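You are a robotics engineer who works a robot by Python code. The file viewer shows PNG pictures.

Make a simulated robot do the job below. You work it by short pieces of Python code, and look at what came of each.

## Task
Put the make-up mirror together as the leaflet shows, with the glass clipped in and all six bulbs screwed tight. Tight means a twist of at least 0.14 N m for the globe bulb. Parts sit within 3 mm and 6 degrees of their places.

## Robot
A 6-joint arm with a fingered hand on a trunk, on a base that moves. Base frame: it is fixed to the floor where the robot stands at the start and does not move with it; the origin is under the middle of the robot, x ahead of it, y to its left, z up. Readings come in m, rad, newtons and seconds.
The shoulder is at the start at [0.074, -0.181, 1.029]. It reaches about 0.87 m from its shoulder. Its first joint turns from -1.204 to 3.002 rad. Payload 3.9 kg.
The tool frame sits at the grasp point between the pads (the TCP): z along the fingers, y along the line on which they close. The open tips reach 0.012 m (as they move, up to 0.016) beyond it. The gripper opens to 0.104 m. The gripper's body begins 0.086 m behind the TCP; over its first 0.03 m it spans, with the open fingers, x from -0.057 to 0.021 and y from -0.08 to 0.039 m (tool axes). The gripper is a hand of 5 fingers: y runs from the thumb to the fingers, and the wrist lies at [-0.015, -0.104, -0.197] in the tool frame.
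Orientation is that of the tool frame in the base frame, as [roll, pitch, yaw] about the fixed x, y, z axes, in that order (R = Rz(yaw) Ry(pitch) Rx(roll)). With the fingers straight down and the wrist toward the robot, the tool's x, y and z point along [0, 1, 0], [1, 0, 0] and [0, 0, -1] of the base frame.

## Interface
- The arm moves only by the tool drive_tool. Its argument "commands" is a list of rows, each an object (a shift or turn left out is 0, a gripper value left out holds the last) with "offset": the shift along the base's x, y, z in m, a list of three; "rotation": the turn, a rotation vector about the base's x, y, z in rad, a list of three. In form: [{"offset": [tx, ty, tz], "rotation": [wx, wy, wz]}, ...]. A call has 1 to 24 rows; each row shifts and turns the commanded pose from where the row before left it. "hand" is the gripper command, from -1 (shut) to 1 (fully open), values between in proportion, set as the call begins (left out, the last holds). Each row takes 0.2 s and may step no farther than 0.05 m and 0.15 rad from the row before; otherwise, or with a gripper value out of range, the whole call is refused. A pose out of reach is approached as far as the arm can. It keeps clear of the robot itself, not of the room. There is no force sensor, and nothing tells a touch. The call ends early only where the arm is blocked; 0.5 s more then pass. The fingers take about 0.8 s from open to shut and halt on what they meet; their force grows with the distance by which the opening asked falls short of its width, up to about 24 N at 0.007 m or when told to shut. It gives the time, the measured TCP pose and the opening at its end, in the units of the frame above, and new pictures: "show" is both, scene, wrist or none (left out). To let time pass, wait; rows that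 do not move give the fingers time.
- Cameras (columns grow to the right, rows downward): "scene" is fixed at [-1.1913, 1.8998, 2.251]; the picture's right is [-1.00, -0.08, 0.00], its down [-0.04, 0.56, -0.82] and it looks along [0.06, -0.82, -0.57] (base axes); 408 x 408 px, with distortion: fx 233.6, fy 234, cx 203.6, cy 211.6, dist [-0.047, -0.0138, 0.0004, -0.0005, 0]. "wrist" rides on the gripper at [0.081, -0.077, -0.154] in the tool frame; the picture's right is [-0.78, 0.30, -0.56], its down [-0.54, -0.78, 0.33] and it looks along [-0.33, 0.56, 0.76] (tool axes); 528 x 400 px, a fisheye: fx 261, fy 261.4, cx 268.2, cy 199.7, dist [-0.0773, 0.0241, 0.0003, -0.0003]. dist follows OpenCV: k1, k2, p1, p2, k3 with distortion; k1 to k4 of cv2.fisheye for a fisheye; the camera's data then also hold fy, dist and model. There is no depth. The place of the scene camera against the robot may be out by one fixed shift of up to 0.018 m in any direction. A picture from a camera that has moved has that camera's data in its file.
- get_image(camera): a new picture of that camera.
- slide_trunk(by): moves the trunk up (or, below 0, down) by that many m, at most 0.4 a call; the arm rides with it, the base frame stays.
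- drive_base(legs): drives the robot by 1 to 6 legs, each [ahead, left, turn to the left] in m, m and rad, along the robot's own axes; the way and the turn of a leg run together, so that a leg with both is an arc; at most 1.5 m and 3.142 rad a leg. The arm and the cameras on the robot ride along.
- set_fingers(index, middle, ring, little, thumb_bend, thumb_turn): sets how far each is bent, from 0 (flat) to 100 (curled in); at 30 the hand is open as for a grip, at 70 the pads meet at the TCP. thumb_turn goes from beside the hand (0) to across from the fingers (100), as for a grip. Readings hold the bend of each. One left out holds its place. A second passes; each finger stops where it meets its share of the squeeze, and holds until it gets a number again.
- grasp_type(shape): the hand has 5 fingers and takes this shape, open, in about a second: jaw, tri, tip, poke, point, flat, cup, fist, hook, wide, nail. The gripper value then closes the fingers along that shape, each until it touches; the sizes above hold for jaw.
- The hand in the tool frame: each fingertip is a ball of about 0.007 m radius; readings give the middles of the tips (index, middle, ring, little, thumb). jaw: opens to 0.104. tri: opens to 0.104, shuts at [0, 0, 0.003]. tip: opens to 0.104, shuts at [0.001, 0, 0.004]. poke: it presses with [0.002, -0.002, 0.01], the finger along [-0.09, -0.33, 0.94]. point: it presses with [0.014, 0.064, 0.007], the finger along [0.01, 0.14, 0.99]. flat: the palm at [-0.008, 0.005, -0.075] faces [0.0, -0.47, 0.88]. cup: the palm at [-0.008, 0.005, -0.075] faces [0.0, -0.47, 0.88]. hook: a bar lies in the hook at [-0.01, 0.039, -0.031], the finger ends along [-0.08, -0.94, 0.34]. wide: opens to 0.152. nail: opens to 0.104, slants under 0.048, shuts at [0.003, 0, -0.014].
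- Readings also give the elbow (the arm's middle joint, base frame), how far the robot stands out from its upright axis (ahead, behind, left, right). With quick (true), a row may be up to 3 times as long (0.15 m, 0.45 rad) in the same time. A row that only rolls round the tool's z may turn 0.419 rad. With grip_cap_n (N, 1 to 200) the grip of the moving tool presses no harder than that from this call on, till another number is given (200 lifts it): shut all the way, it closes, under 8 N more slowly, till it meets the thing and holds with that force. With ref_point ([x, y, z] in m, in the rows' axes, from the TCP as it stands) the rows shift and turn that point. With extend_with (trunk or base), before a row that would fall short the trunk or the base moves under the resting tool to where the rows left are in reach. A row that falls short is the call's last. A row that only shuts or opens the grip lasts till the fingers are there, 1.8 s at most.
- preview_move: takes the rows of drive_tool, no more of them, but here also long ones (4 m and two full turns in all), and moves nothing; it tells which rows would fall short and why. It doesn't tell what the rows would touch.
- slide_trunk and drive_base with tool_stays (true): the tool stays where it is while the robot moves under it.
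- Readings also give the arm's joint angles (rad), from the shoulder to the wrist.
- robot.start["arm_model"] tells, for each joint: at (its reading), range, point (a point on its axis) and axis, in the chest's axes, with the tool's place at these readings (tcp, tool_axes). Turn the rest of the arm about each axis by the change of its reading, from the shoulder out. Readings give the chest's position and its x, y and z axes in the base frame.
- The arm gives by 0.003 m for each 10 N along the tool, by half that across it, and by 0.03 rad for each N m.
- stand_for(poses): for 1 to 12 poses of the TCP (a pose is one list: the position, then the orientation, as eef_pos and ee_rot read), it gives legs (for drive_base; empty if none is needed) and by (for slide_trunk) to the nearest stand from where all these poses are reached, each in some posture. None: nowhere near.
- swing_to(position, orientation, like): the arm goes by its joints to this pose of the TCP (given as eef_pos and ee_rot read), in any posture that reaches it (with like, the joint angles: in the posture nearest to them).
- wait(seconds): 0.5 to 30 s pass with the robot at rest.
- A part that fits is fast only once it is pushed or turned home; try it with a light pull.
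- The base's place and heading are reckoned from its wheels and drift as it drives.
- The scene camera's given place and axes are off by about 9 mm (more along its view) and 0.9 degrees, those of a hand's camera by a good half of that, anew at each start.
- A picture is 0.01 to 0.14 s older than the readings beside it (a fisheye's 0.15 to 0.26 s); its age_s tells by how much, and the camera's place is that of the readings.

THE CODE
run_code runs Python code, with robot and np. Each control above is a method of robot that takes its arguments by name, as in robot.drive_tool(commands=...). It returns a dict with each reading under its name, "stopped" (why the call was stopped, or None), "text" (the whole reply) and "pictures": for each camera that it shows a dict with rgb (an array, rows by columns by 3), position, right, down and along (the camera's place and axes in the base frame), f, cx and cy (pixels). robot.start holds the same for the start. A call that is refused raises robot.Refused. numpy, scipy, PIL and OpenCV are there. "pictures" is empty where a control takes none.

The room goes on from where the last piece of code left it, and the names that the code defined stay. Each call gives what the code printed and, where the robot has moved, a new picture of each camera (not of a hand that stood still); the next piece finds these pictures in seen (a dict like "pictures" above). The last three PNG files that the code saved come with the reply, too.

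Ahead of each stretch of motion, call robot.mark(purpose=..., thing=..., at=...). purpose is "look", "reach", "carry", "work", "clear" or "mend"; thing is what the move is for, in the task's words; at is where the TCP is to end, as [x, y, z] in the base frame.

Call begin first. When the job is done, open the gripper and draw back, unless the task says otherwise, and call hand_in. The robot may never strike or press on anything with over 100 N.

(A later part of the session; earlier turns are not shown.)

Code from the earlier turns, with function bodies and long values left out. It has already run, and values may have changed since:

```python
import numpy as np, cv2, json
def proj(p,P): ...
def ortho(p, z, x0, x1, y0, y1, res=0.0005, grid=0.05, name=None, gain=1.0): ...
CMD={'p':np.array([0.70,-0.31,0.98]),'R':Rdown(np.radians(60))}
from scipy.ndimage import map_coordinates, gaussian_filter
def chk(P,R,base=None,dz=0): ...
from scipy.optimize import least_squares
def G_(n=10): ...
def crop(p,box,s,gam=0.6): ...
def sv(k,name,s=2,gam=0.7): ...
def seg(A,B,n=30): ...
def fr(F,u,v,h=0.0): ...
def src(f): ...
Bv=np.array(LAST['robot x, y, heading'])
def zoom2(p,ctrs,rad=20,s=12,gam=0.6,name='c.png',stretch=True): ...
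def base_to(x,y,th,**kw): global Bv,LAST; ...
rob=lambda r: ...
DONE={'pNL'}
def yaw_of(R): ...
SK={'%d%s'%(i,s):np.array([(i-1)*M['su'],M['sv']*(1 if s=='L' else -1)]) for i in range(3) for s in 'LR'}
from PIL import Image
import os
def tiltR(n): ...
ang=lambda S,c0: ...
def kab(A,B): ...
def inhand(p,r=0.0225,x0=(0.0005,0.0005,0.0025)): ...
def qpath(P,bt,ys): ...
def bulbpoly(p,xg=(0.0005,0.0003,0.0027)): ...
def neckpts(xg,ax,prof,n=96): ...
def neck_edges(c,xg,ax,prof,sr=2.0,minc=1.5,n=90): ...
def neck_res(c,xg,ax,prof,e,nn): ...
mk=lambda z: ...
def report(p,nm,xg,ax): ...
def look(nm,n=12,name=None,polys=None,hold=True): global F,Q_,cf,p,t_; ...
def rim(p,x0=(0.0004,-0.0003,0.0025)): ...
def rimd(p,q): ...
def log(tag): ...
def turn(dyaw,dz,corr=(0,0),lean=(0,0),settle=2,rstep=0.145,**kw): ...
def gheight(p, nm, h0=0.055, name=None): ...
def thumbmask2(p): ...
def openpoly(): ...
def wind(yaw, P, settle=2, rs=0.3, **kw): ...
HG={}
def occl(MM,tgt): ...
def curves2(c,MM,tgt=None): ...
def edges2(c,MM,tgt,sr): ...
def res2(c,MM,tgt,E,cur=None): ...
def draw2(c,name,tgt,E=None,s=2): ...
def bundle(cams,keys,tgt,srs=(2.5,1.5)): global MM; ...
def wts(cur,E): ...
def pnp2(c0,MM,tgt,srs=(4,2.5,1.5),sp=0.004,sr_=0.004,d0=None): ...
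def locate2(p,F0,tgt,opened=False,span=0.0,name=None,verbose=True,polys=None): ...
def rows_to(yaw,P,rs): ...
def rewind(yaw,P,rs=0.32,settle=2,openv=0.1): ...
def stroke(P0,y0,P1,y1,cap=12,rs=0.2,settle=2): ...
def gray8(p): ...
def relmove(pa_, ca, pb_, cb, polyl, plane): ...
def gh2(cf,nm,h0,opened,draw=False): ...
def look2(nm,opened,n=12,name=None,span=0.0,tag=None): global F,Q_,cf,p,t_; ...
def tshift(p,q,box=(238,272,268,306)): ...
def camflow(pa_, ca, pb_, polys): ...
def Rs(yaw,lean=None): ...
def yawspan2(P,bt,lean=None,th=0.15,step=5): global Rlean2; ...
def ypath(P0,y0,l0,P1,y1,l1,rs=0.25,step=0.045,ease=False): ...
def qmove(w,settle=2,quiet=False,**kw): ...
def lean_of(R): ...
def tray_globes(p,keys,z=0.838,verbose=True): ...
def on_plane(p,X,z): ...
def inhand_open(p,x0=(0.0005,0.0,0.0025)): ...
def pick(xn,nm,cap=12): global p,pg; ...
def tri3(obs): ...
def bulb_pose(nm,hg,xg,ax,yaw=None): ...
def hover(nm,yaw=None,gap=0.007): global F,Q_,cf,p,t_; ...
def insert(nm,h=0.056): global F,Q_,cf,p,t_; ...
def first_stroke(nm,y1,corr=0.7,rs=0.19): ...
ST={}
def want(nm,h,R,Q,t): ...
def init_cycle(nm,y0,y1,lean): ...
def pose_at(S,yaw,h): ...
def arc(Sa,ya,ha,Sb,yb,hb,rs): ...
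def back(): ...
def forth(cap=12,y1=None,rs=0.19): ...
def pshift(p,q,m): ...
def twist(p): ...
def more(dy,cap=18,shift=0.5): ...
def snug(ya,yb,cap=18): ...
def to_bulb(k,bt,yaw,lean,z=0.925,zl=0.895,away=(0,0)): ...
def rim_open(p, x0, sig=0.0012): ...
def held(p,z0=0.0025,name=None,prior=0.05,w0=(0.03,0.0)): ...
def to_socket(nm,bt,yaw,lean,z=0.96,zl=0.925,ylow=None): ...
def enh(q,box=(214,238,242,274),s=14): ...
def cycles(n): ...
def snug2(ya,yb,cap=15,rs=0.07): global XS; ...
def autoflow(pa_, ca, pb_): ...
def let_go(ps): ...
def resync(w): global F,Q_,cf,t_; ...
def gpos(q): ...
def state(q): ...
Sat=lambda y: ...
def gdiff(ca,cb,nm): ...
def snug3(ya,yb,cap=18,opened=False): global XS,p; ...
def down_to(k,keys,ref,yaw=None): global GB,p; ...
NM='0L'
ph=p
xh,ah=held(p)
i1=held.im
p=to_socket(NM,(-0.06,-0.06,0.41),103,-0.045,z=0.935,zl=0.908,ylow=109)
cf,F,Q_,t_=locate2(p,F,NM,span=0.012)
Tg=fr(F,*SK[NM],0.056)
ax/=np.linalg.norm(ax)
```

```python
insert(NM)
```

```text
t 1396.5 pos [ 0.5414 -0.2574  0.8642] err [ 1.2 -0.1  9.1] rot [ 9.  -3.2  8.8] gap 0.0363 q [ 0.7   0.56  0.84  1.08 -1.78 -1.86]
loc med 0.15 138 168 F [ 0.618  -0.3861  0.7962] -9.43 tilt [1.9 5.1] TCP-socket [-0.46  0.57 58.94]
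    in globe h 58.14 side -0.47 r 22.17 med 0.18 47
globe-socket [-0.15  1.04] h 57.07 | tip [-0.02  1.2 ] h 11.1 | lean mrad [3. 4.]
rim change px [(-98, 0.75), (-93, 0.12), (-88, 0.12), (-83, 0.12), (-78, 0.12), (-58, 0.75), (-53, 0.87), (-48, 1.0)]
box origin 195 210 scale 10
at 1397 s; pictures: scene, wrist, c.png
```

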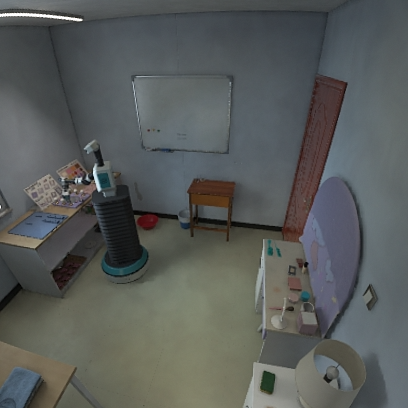

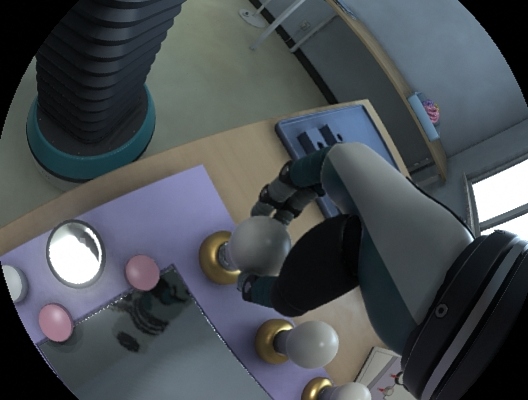

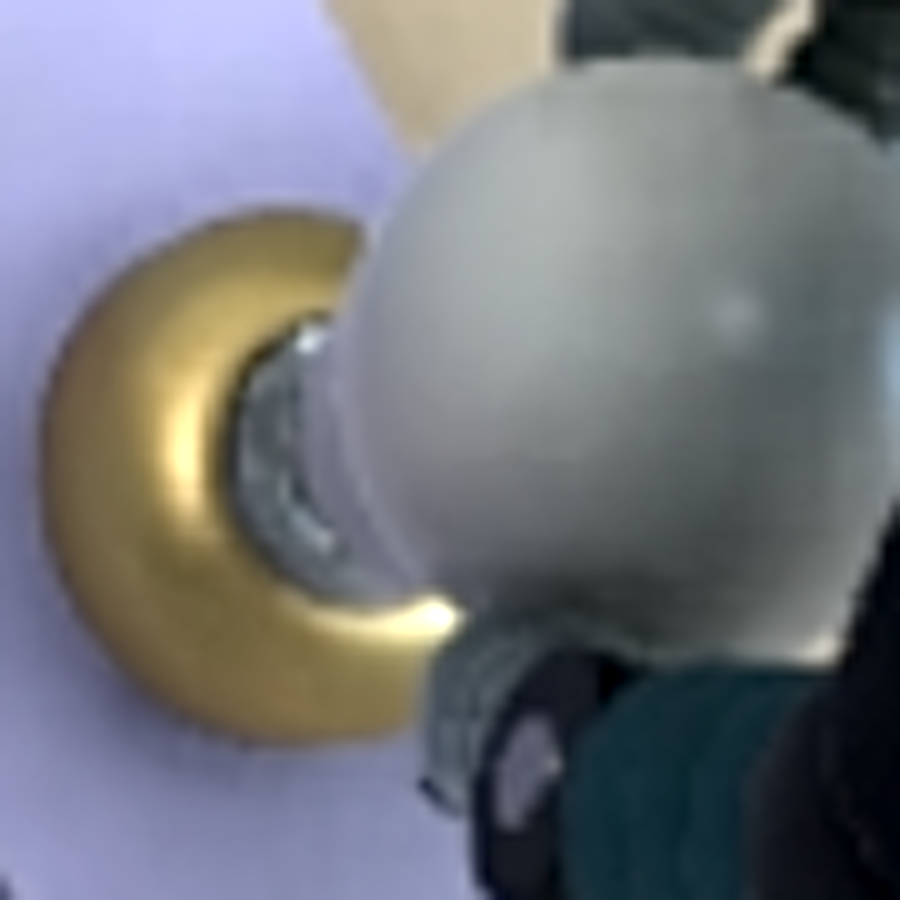

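```python
first_stroke(NM,-104)
assert 0.056<look2.h<0.0578
init_cycle(NM,112,-104,-0.04)
cycles(2); print(state(p)); sv(p['k'],'a.png')
```

```text
t 1401.0 pos [ 0.542  -0.2595  0.8637] err [ 0.9 -2.   9.6] rot [-5.8  6.   6.5] gap 0.0344 q [ 0.7   0.17  0.8  -0.44 -1.87  2.01]
loc med 0.09 275 308 F [ 0.6156 -0.3866  0.7955] -10.73 tilt [-6.  -6.2] TCP-socket [ 0.52 -0.11 58.63]
    end1 globe h 57.04 side 0.1 r 22.23 med 0.11 52
    thumb [0.95 1.3  0.9 ]
socket in cmd [ 0.5405 -0.258   0.8522] [ 0.5406 -0.2573  0.8505]
loc med 0.11 130 158 F [ 0.6189 -0.3854  0.7965] -9.34 tilt [-0.6  3.8] TCP-socket [-0.36 -0.61 59.92]
    open2 globe h 56.41 side -0.66 r 22.11 med 0.11 62
loc med 0.09 283 309 F [ 0.6195 -0.3855  0.7944] -9.3 tilt [-5.7 -3.5] TCP-socket [-0.88  0.61 58.37]
    end2 globe h 55.46 side 0.08 r 22.24 med 0.12 54
    expected 55.03 thumb [ 0.95 -0.4   0.  ] tip x 0.0009 t 1412.0
loc med 0.18 144 166 F [ 0.6152 -0.3861  0.7955] -9.63 tilt [3.3 7.3] TCP-socket [ 2.79  0.54 58.64]
    open3 globe h 54.7 side -0.49 r 22.11 med 0.17 61
loc med 0.08 278 300 F [ 0.6186 -0.3861  0.7932] -9.48 tilt [-5.1 -3.2] TCP-socket [ 0.02  0.57 56.97]
    end3 globe h 53.99 side 0.08 r 22.2 med 0.12 55
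    expected 53.28 thumb [ 0.94 -1.1  -0.6 ] tip x 0.0012 t 1422.1
[0.35 0.88 0.04]
at 1422 s; pictures: scene, wrist, a.png
```

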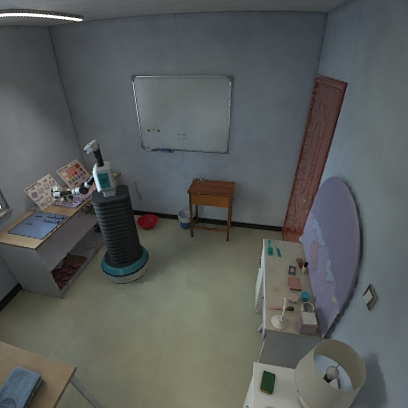

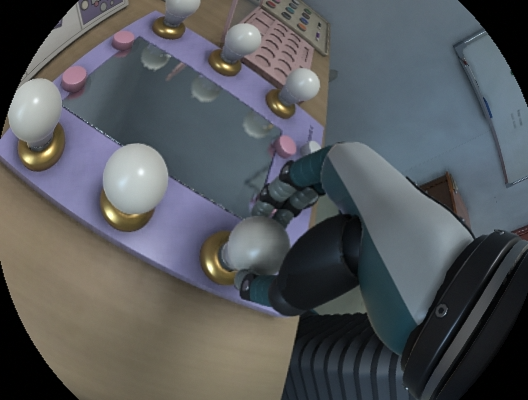

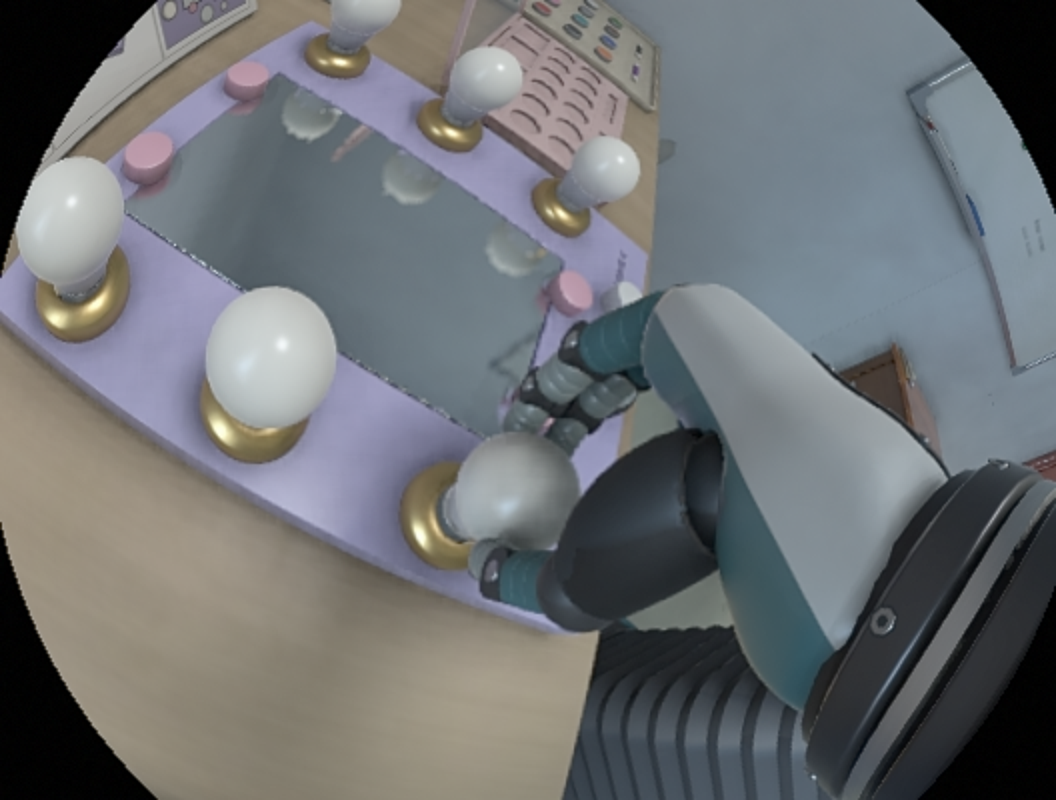

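```python
cycles(2); print(state(p),ST['n']); zoom2(p,[(250,245)],rad=60,s=6,gam=0.8)
```

```text
loc med 0.13 128 156 F [ 0.6184 -0.385   0.7942] -9.2 tilt [1.1 7.9] TCP-socket [-1.37 -0.73 57.33]
    open4 globe h 53.27 side -0.6 r 22.11 med 0.12 65
loc med 0.08 281 303 F [ 0.6198 -0.386   0.7922] -9.26 tilt [-3.9 -3.8] TCP-socket [-0.78  0.27 55.44]
    end4 globe h 52.25 side 0.18 r 22.22 med 0.12 55
    expected 51.76 thumb [ 0.94 -0.5   0.7 ] tip x 0.0002 t 1432.7
loc med 0.15 132 157 F [ 0.6187 -0.3845  0.7934] -9.45 tilt [1.1 5.6] TCP-socket [-0.94 -0.99 55.37]
    open5 globe h 51.39 side -0.67 r 22.08 med 0.12 66
loc med 0.08 269 292 F [ 0.6189 -0.3861  0.792 ] -9.87 tilt [-8.3 -3.4] TCP-socket [-0.46 -0.65 52.81]
    end5 globe h 50.46 side 0.11 r 22.26 med 0.1 54
    expected 50.01 thumb [0.93 2.2  3.2 ] tip x -0.0021 t 1443.6
[ 0.48 -2.25  0.05] 5
box origin 190 185 scale 6
at 1444 s; pictures: scene, wrist, c.png
```

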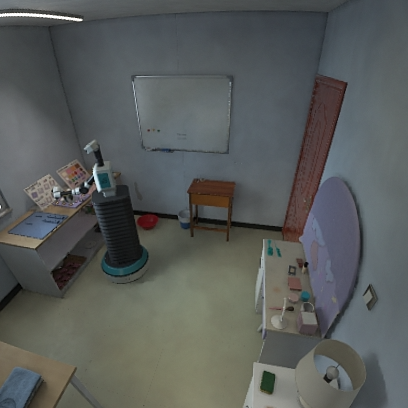

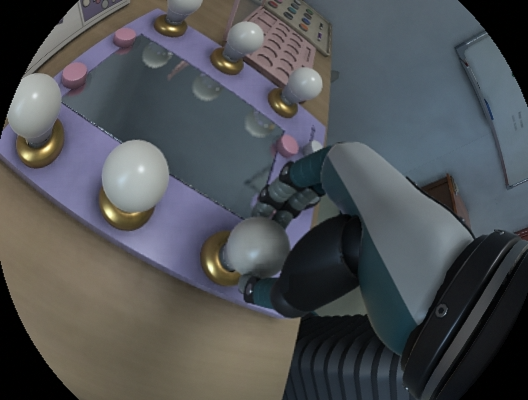

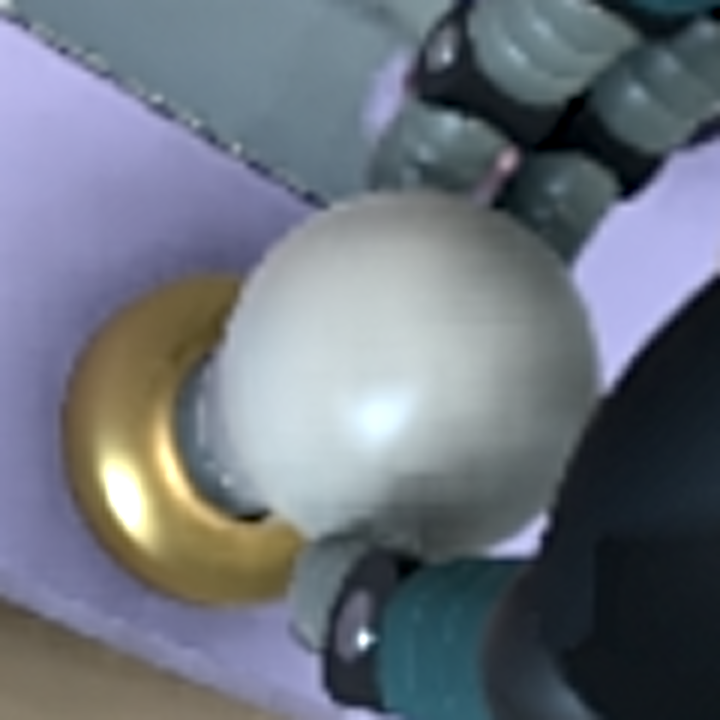

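```python
snug3(-84,-104); ps=p; let_go(p); sv(p['k'],'a.png')
```

```text
loc med 0.09 338 363 F [ 0.6194 -0.3851  0.7925] -9.42 tilt [-8.5 -5. ] TCP-socket [ 0.69 -0.4  52.11]
    pre globe h 50.16 side 0.07 r 22.29 med 0.11 71
    off [-0.35  0.53  0.28]
t 1449.5 pos [ 0.5435 -0.2587  0.8584] err [ 1.7 -0.9 13.6] rot [-9.4  6.3 20.8] gap 0.0319 q [ 0.69  0.17  0.82 -0.44 -1.85  2.01]
loc med 0.08 267 295 F [ 0.616  -0.3856  0.7924] -10.17 tilt [-7.1 -7.7] TCP-socket [ 2.17 -0.28 52.4 ]
    snug globe h 50.29 side 0.02 r 22.11 med 0.11 55
globe, thumb, index x: gripped [-1.66 -0.16 -0.07] twisted [-2.19 -3.35  1.51]
box origin 190 185 scale 6
t 1451.2 pos [ 0.543  -0.2569  0.8576] err [ 1.2  0.9 12.8] rot [-7.2  6.9 14.7] gap 0.0571 q [ 0.69  0.17  0.81 -0.43 -1.85  2.01]
loc med 0.09 267 294 F [ 0.6181 -0.3857  0.7913] -9.64 tilt [-6.9 -5.8] TCP-socket [ 1.14  0.22 53.43]
    rel globe h 50.09 side 0.2 r 22.3 med 0.12 75
held against free: TCP shift mm [ 1.08 -0.47 -1.26] turn mrad [-2.21 -0.6   9.37] -> N m 0.31
at 1451 s; pictures: scene, wrist, c.png, a.png
```

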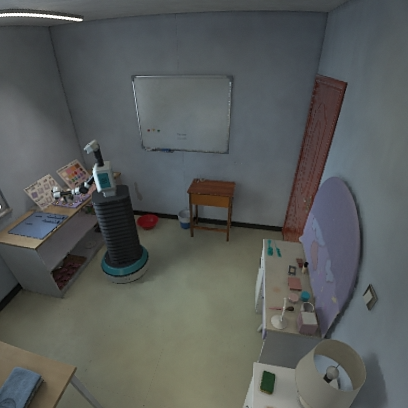

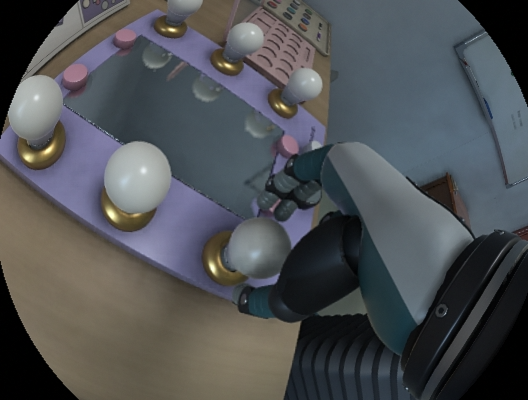

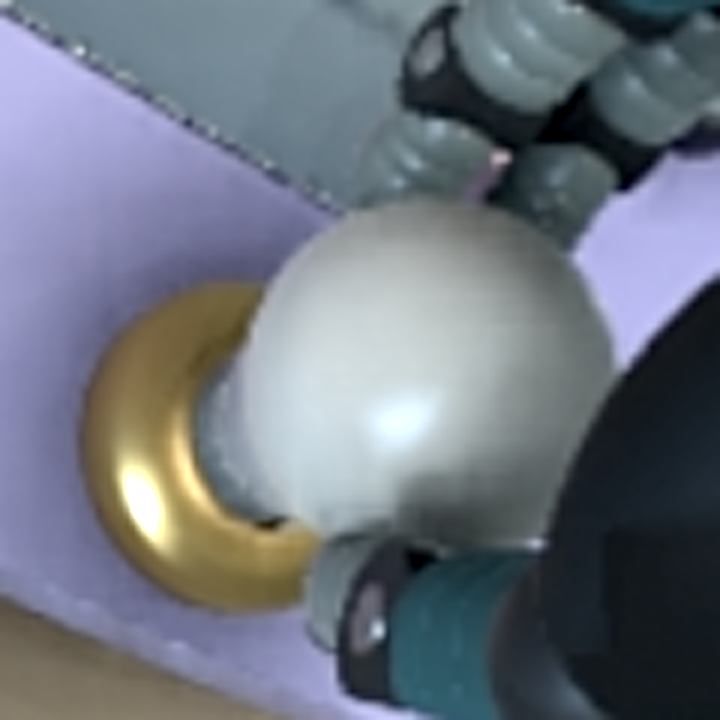

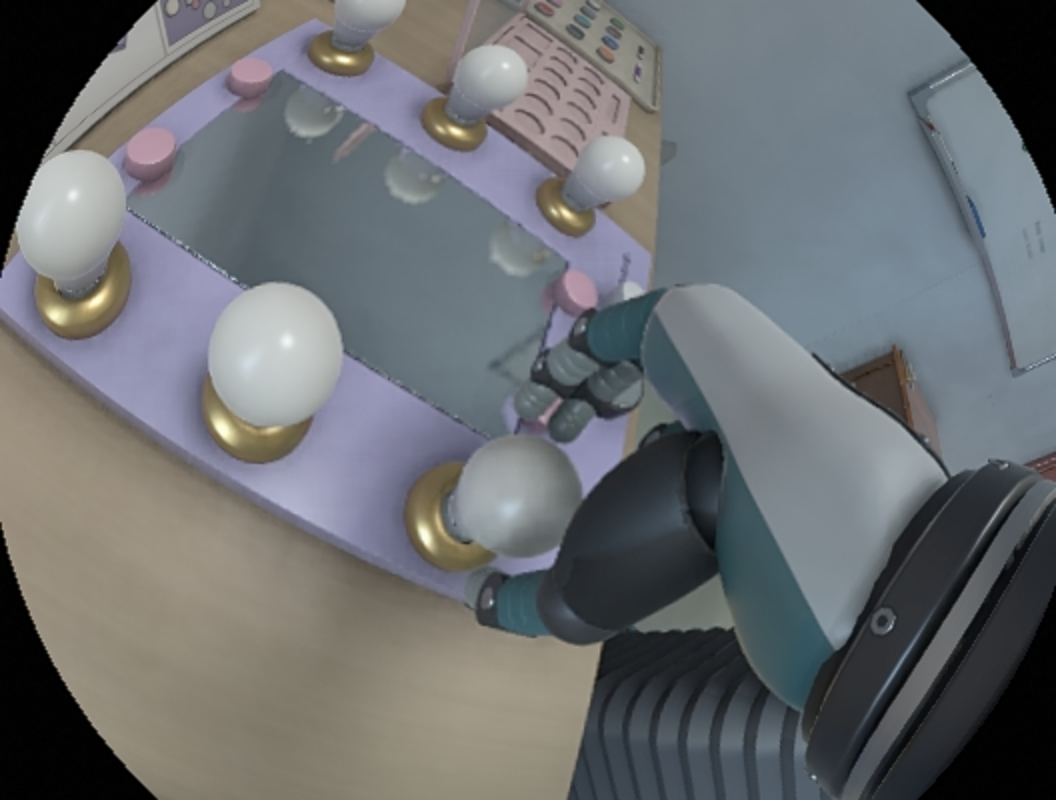

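```python
DONE.add('b0L'); HG['0L']=0.0501
fs=sorted(os.listdir('pics')); print(len(fs),fs[:12],fs[-4:])
s0=robot.start['pictures']['scene']; 
S1=[robot.get_image(camera='scene')['pictures']['scene'] for i in range(12)]
s1=dict(S1[0]); s1['rgb']=np.mean([a['rgb'].astype(np.float32) for a in S1],0)
box=(0,150,125,255)
Image.fromarray(np.hstack([np.array(crop(s0,box,6,0.7)),np.array(crop(s1,box,6,0.7))])).save('a.png')
print({k:v for k,v in s0.items() if k!='rgb'})
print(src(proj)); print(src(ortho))
```

```text
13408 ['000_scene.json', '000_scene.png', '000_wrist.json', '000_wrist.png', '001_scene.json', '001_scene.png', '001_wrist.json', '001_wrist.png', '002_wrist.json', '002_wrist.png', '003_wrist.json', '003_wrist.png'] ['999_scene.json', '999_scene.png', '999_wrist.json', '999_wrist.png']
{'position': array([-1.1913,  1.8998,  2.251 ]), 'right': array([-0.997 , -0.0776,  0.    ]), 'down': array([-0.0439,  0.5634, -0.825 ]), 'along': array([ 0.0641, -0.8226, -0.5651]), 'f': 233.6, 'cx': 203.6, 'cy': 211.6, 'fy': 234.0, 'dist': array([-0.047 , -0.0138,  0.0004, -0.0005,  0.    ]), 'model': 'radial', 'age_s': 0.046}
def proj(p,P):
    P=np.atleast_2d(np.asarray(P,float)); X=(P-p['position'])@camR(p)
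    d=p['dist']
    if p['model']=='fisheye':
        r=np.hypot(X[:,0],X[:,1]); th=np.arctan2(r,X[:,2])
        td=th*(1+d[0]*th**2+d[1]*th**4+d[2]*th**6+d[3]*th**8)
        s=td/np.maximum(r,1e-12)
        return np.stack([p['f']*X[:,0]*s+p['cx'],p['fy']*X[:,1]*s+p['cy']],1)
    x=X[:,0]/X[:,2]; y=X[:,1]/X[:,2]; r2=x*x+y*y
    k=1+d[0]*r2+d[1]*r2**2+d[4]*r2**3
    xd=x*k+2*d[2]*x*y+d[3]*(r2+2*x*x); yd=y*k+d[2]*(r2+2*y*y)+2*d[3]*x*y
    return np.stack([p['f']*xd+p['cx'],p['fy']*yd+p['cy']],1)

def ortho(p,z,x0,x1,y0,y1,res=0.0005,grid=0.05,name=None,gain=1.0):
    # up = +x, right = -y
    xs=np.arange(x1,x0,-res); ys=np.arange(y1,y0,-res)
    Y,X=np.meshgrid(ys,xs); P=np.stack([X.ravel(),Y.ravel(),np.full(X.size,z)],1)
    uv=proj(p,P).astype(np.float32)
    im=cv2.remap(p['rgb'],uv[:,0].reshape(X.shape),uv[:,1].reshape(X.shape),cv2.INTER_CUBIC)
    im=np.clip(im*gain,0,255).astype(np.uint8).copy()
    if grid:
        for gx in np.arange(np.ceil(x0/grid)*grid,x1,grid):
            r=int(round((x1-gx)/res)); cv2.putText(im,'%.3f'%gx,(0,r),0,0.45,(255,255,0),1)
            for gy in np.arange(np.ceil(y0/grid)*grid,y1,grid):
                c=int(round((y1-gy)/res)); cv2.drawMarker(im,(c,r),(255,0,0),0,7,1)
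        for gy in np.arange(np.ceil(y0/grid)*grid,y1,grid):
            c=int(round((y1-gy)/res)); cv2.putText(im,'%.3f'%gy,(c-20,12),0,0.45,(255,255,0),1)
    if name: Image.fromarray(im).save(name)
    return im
at 1451 s; pictures: a.png
```

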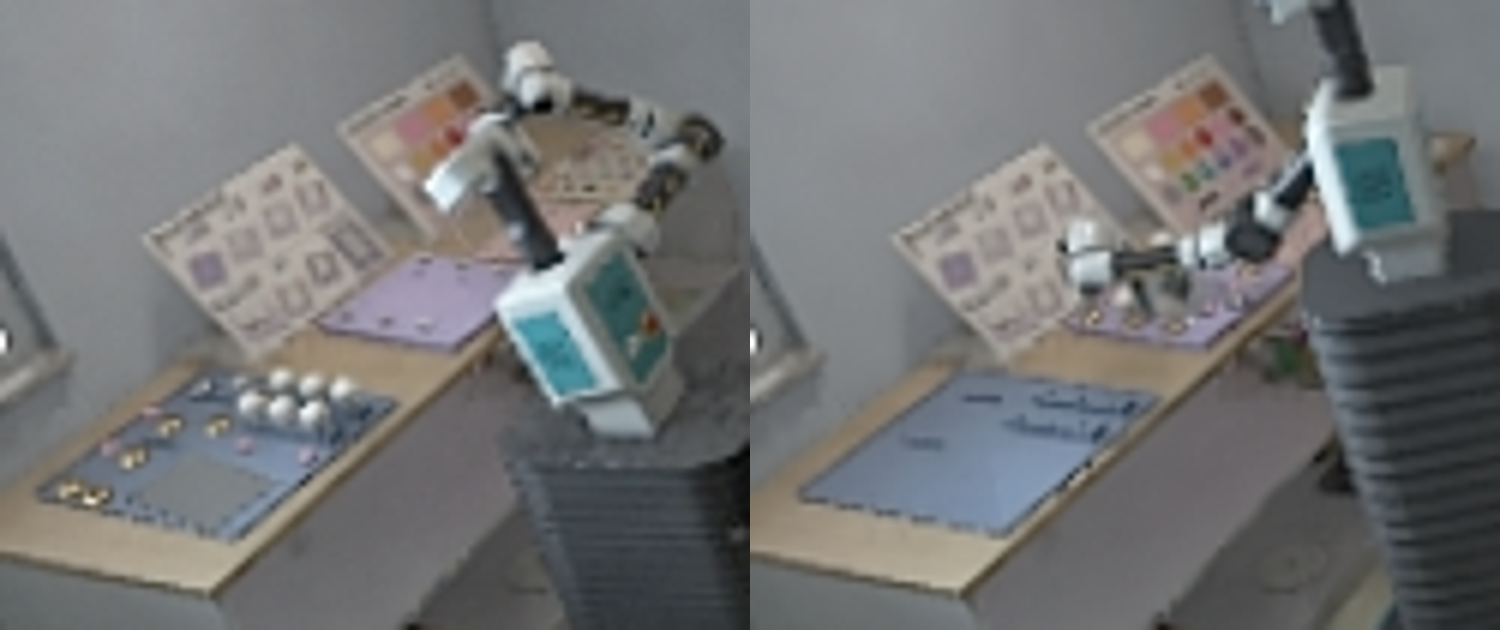

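```python
def rect(x,L,W,z=0.793,n=40):
    c,s_=np.cos(x[2]),np.sin(x[2]); P=lambda a,b: np.array([x[0]+c*a-s_*b,x[1]+s_*a+c*b,z])
    K=[P(L/2,W/2),P(L/2,-W/2),P(-L/2,-W/2),P(-L/2,W/2)]
    return [seg(K[i],K[(i+1)%4],n)[3:-3] for i in range(4)],np.array(K)
def bluefit(s,x0,LW=None):
    a=np.array(s['rgb'],np.float32); bl=gaussian_filter((a[...,2]-a[...,0])/(a[...,2]+a[...,0]+20),0.5)
    x=np.r_[x0,LW if LW is not None else (0.49,0.39)]
    for it in range(4):
        E=[]
        for S in rect(x,x[3],x[4])[0]:
            uv=proj(s,S); t=uv[-1]-uv[0]; t/=np.linalg.norm(t); n=np.array([t[1],-t[0]]); n*=np.sign((uv.mean(0)-proj(s,np.r_[x[:2],0.793])[0])@n)
            ss=np.arange(-3,3.01,0.1); pr=map_coordinates(bl,[(uv[:,1,None]+ss*n[1]),(uv[:,0,None]+ss*n[0])],order=1); g=-np.gradient(gaussian_filter(pr,(1,3)),axis=1)
            E.append((uv+ss[np.argmax(g,1)][:,None]*n,n))
        f=lambda y: np.concatenate([rob((proj(s,S)-e)@n/0.3) for S,(e,n) in zip(rect(y,y[3],y[4])[0],E)]+[(y[3:]-LW)/1e-4 if LW is not None else []])
        x=least_squares(f,x,x_scale=0.001).x
    return x
x1=bluefit(s1,(0.70,0.10,-0.13)); print('now',np.round(x1,4))
x0f=bluefit(s0,(0.72,0.12,-0.13)); print('start free',np.round(x0f,4))
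x0=bluefit(s0,x0f[:3],x1[3:]); print('start',np.round(x0,4)); print('shift mm',np.round((x1-x0)[:2]*1000,1),round(np.linalg.norm((x1-x0)[:2])*1000,1),'turn deg',round(np.degrees(x1[2]-x0[2]),1))
print('corner shifts',np.round(np.linalg.norm(rect(x1,*x1[3:])[1]-rect(x0,*x1[3:])[1],axis=1)*1000,1))
ims=[]
for s,x in((s0,x0),(s1,x1)):
    im=np.array(crop(s,(0,200,80,250),10,0.7))
    for y,col in((x0,(255,0,0)),(x1,(0,255,0))):
        for S in rect(y,*y[3:])[0]:
            for q in proj(s,S): cv2.circle(im,(int((q[0]+0.5)*10),int((q[1]-200+0.5)*10)),1,col,-1)
    ims.append(im)
Image.fromarray(np.hstack(ims)).save('a.png')
```

```text
now [ 0.6942  0.135  -0.1269  0.4567  0.3982]
start free [ 0.7116  0.1304 -0.1537  0.4531  0.4283]
start [ 0.7143  0.1437 -0.1589  0.4567  0.3982]
shift mm [-20.   -8.7] 21.8 turn deg 1.8
corner shifts [25.3 12.9 22.4 31.2]
at 1451 s; pictures: a.png
```

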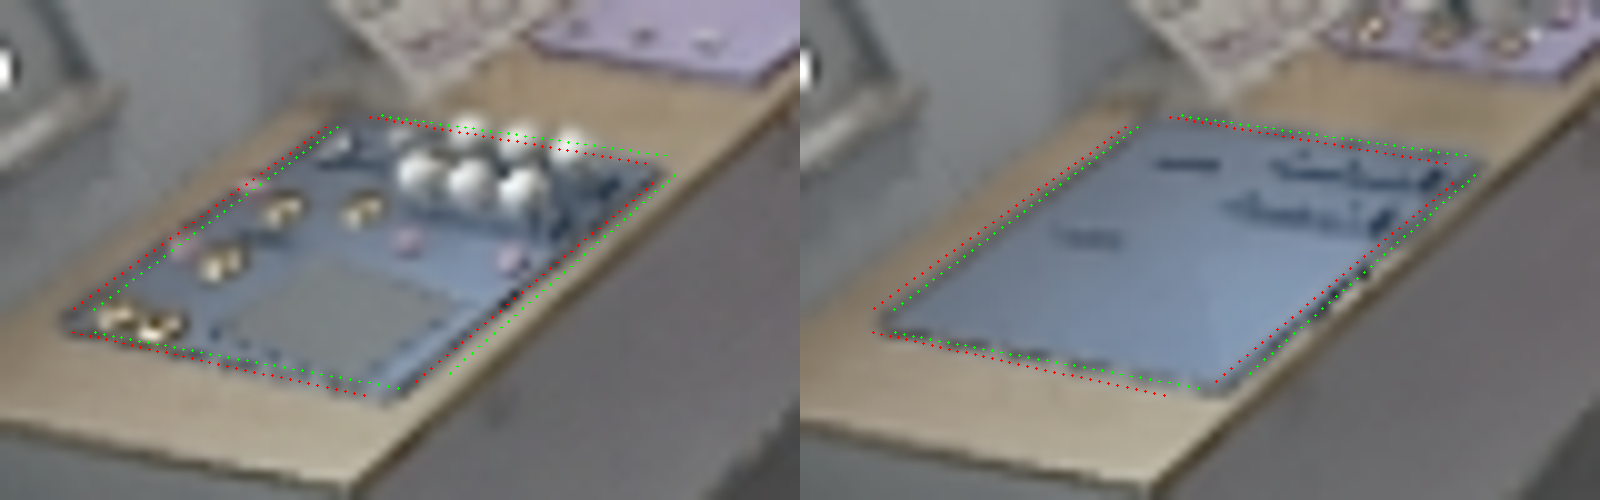

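```python
Pe=np.array([0.40,-0.36,0.97]); ye=5
P0=CMD['p'].copy(); y0=yaw_of(CMD['R']); l0=lean_of(CMD['R']); P1=P0+[0,0,0.02]; P2=P0+[-0.008,0,0.05]
w1=[(P1,CMD['R']),(P2,Rs(y0+6,l0))]; w2=ypath(P2,y0+6,l0,Pe,ye,0.0,rs=0.25,step=0.04)
print([float(chk(*q)[0]) for q in w1+w2])
assert min(chk(*q)[0] for q in w1+w2)>0.03
robot.mark(purpose='clear',thing='bulb',at=list(Pe))
qmove(w1,settle=0,quiet=True)
qmove(w2,settle=3,hand=1.0,grip_cap_n=200)
p=G_(25); sv(p['k'],'a.png')
```

```text
[0.15, 0.07, 0.09, 0.13, 0.18, 0.24, 0.36, -1.0, -1.0, -1.0]
Traceback (most recent call last):
  File "code649", line 5, in <module>
    assert min(chk(*q)[0] for q in w1+w2)>0.03
           ^^^^^^^^^^^^^^^^^^^^^^^^^^^^^^^^^^^
AssertionError
at 1451 s; pictures: none, as the robot has not moved
```

```python
print(Bv)
for Pe in ([0.44,-0.36,0.97],[0.46,-0.36,0.97],[0.42,-0.42,0.97],[0.46,-0.42,0.97],[0.44,-0.40,0.95]):
    for ye in (-30,-10,10):
        w2=ypath(P2,y0+6,l0,np.array(Pe),ye,0.0,rs=0.25,step=0.04); print(Pe,ye,[float(chk(*q)[0]) for q in w2][-4:])
```

```text
[-0.0663 -0.0625  0.408 ]
[0.44, -0.36, 0.97] -30 [0.11, 0.16, 0.25, -1.0]
[0.44, -0.36, 0.97] -10 [0.24, 0.36, -1.0, -1.0]
[0.44, -0.36, 0.97] 10 [0.41, 0.38, -1.0, -1.0]
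[0.46, -0.36, 0.97] -30 [0.13, 0.17, 0.27, -1.0]
[0.46, -0.36, 0.97] -10 [0.26, 0.37, 0.38, -1.0]
[0.46, -0.36, 0.97] 10 [0.42, 0.45, -1.0, -1.0]
[0.42, -0.42, 0.97] -30 [0.13, 0.22, -1.0, -1.0]
[0.42, -0.42, 0.97] -10 [0.27, 0.28, -1.0, -1.0]
[0.42, -0.42, 0.97] 10 [0.45, -1.0, -1.0, -1.0]
[0.46, -0.42, 0.97] -30 [0.13, 0.2, 0.42, -1.0]
[0.46, -0.42, 0.97] -10 [0.3, 0.51, -1.0, -1.0]
[0.46, -0.42, 0.97] 10 [0.53, -1.0, -1.0, -1.0]
[0.44, -0.4, 0.95] -30 [0.14, 0.21, 0.39, -1.0]
[0.44, -0.4, 0.95] -10 [0.3, 0.48, -1.0, -1.0]
[0.44, -0.4, 0.95] 10 [0.51, -1.0, -1.0, -1.0]
at 1451 s; pictures: none, as the robot has not moved
```

```python
best_=None
for Pe in ([0.44,-0.36,0.93],[0.45,-0.36,0.93],[0.46,-0.36,0.93],[0.44,-0.38,0.92],[0.44,-0.36,0.92]):
    for ye in (-30,-15,0):
        w2=ypath(P2,y0+6,l0,np.array(Pe),ye,0.0,rs=0.25,step=0.04); m=[float(chk(*q)[0]) for q in w2]
        if min(m)>0.05 and (best_ is None or m[-1]>best_[0]): best_=(m[-1],Pe,ye,w2)
print(best_[:3]); Pe,ye,w2=best_[1:]
robot.mark(purpose='clear',thing='bulb',at=list(Pe))
qmove(w1,settle=0,quiet=True)
qmove(w2,settle=3,hand=1.0,grip_cap_n=200)
p=G_(25); sv(p['k'],'a.png')
```

```text
(0.47, [0.46, -0.36, 0.93], -30)
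t 1454.8 pos [ 0.4591 -0.3617  0.9421] err [-0.9 -1.7 12.1] rot [-7.2 -4.6  5.8] gap 0.0966 q [-0.35  1.05  2.09  0.3  -1.4   1.46]
at 1456 s; pictures: scene, wrist, a.png
```

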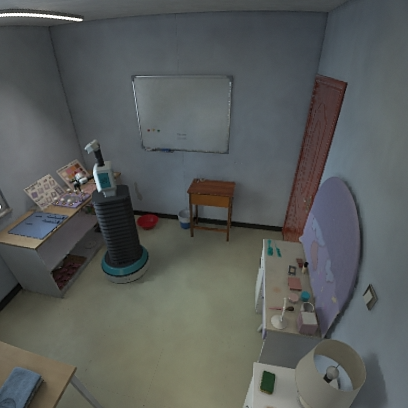

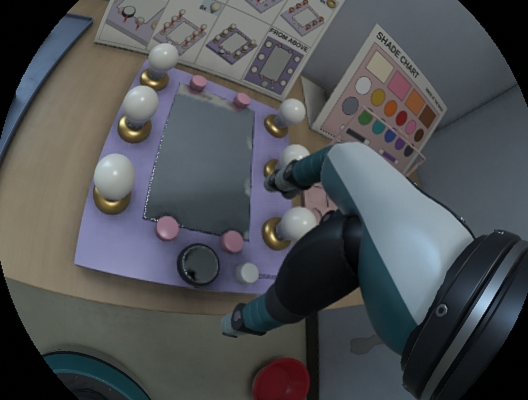

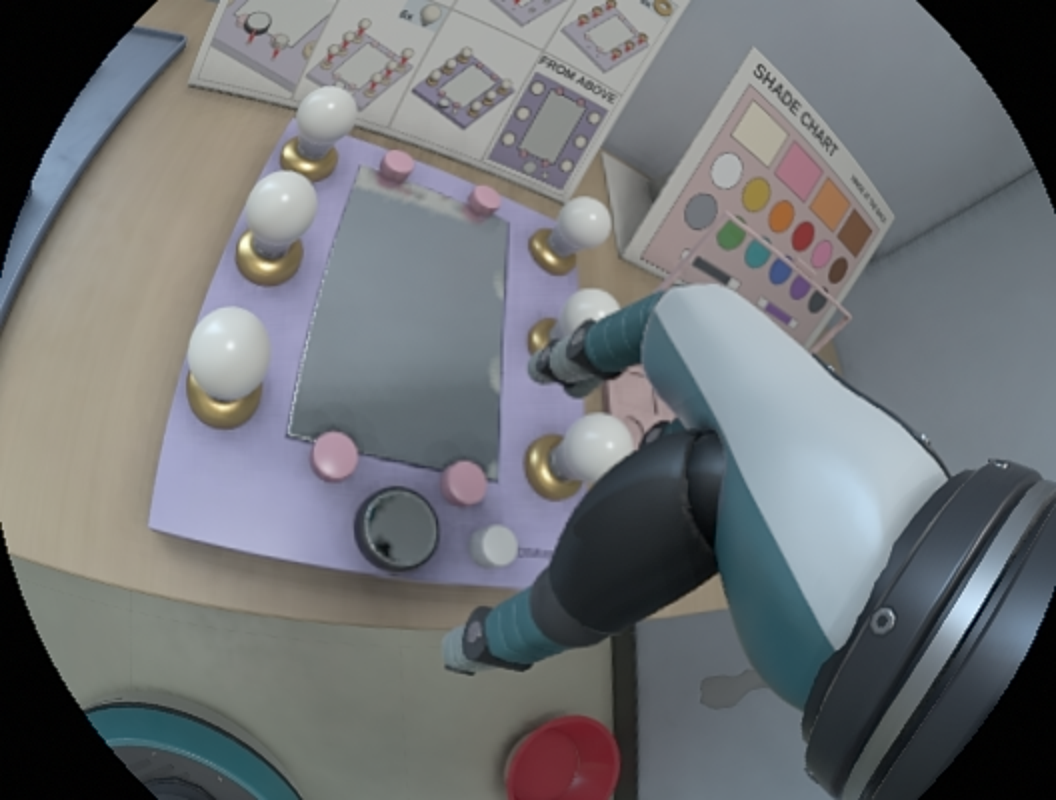

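```python
from PIL import Image
for cam in ['scene','wrist']:
    r = robot.get_image(camera=cam)
    p = r['pictures'][cam]
    im = Image.fromarray(p['rgb'])
    if cam=='scene':
        im = im.resize((1224,1224), Image.LANCZOS)
    else:
        im = im.resize((1056,800), Image.LANCZOS)
    im.save(f'final_{cam}.png')
print({k:v for k,v in r.items() if k not in ('pictures','text')})
```

```text
{'stopped': None, 'taken': ''}
at 1459 s; pictures: final_scene.png, final_wrist.png
```

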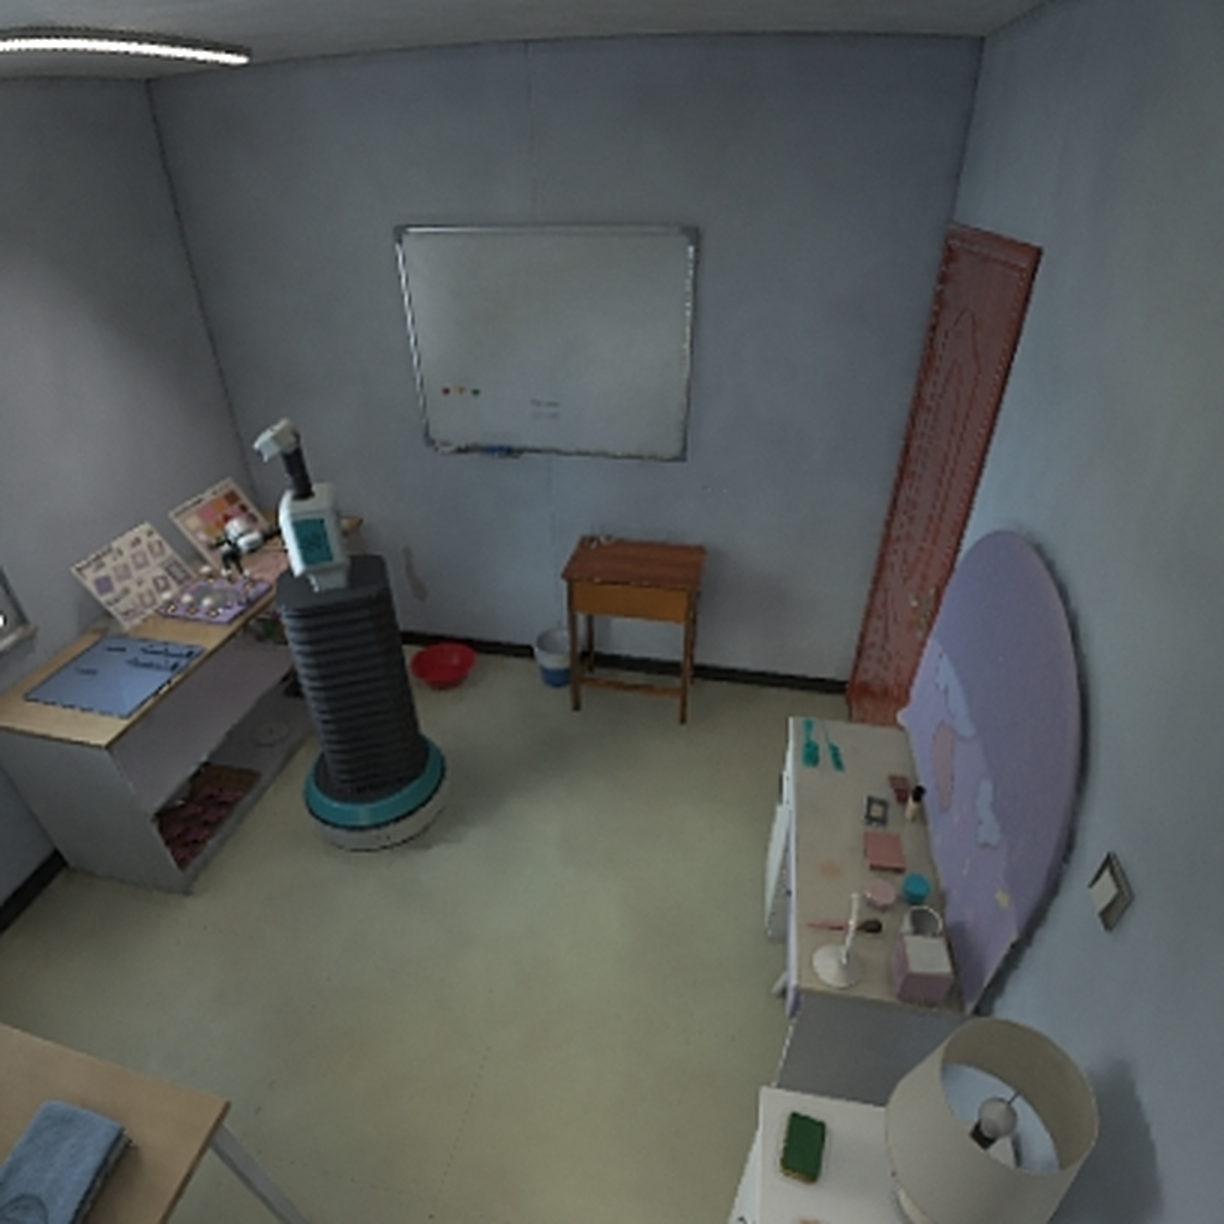

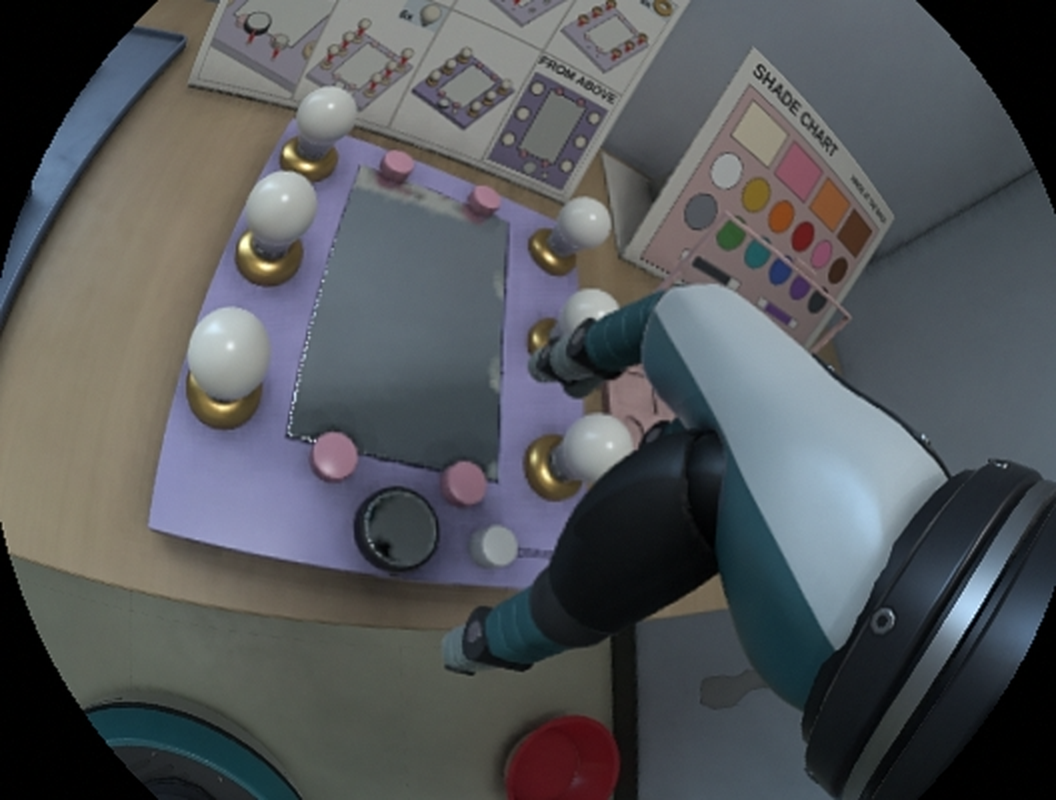

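```python
robot.mark(purpose='clear',thing='mirror',at=[0.31,-0.34,0.94])
r = base_to(-0.21,-0.045,0.408)
try:
    print({k:v for k,v in r.items() if k in ('stopped','eef_pos','ee_rot','time')})
except Exception as e:
    print(type(r), e)
for cam in ['scene','wrist']:
    p = robot.get_image(camera=cam)['pictures'][cam]
    im = Image.fromarray(p['rgb'])
    im = im.crop((0,120,170,290)).resize((1020,1020), Image.LANCZOS) if cam=='scene' else im.resize((1056,800), Image.LANCZOS)
    im.save(f'final_{cam}.png')
```

```text
t 1461.0 stopped None pos [ 0.3155 -0.3394  0.9433] rot [3.134 0.003 1.06 ] gap 0.0967 q [-0.36  1.05  0.    2.09  0.3  -1.4   1.46] bend [32.0, 30.0, 95.0, 96.0, 35.0, 97.0]
base [-0.2083, -0.0397, 0.412] [0.414, 0.297, 0.284, 0.554]
ridden cmd - reading [  3.6   4.3 -13.3] [ 6.4  5.1 -8.8] None
{'stopped': None, 'time': 1461.0, 'eef_pos': [0.3155, -0.3394, 0.9433], 'ee_rot': [3.134, 0.003, 1.06]}
at 1462 s; pictures: scene, wrist, final_scene.png, final_wrist.png
```

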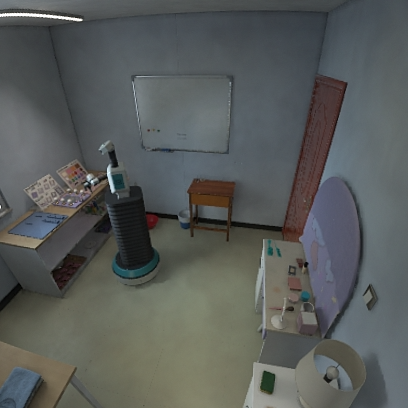

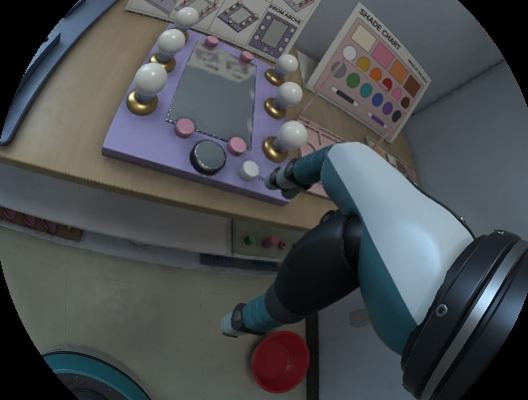

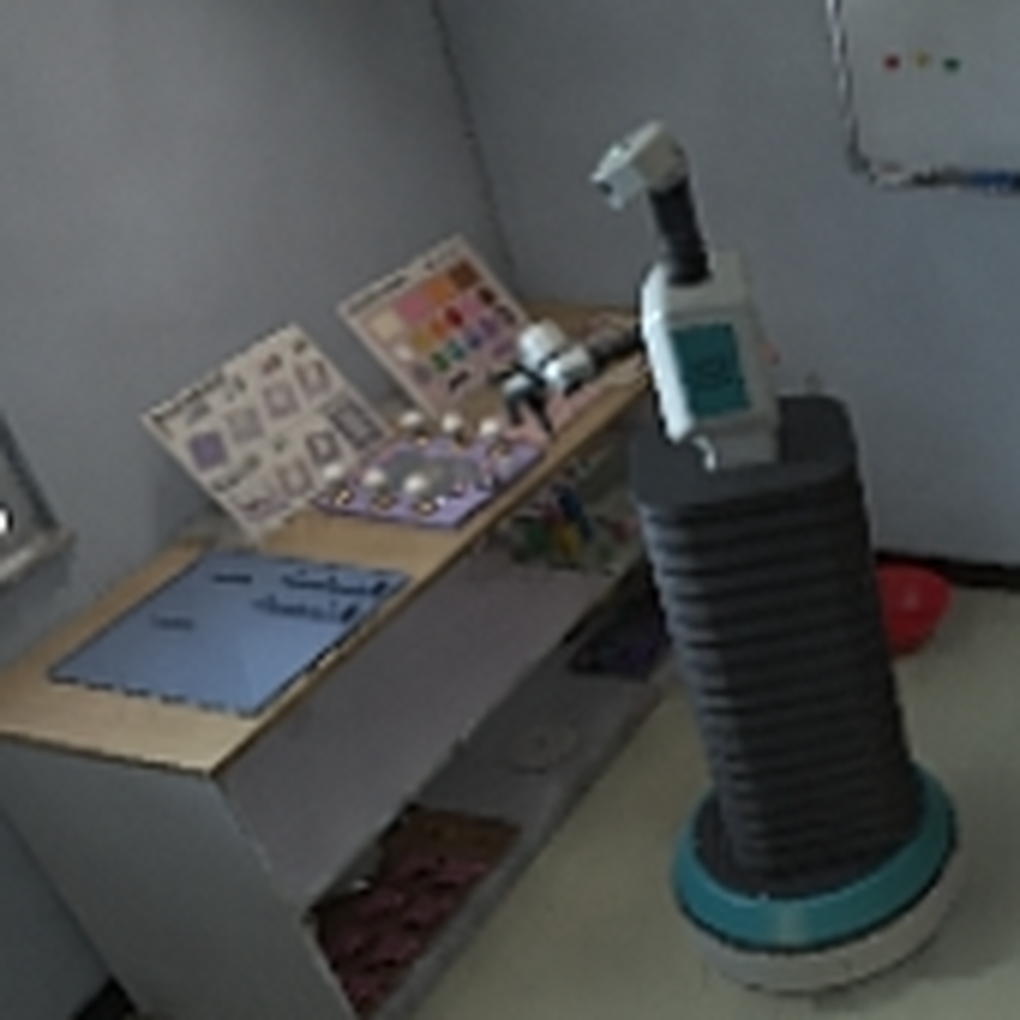

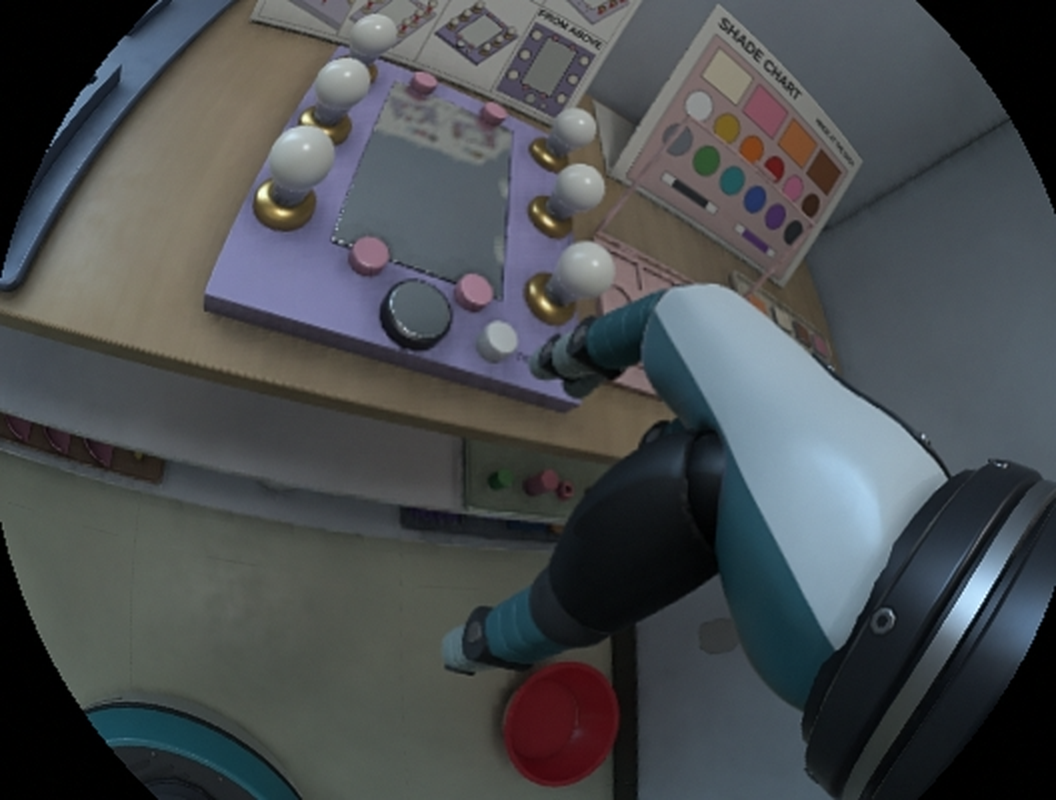

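Request:
hand_in()

```text
Handed in.
```

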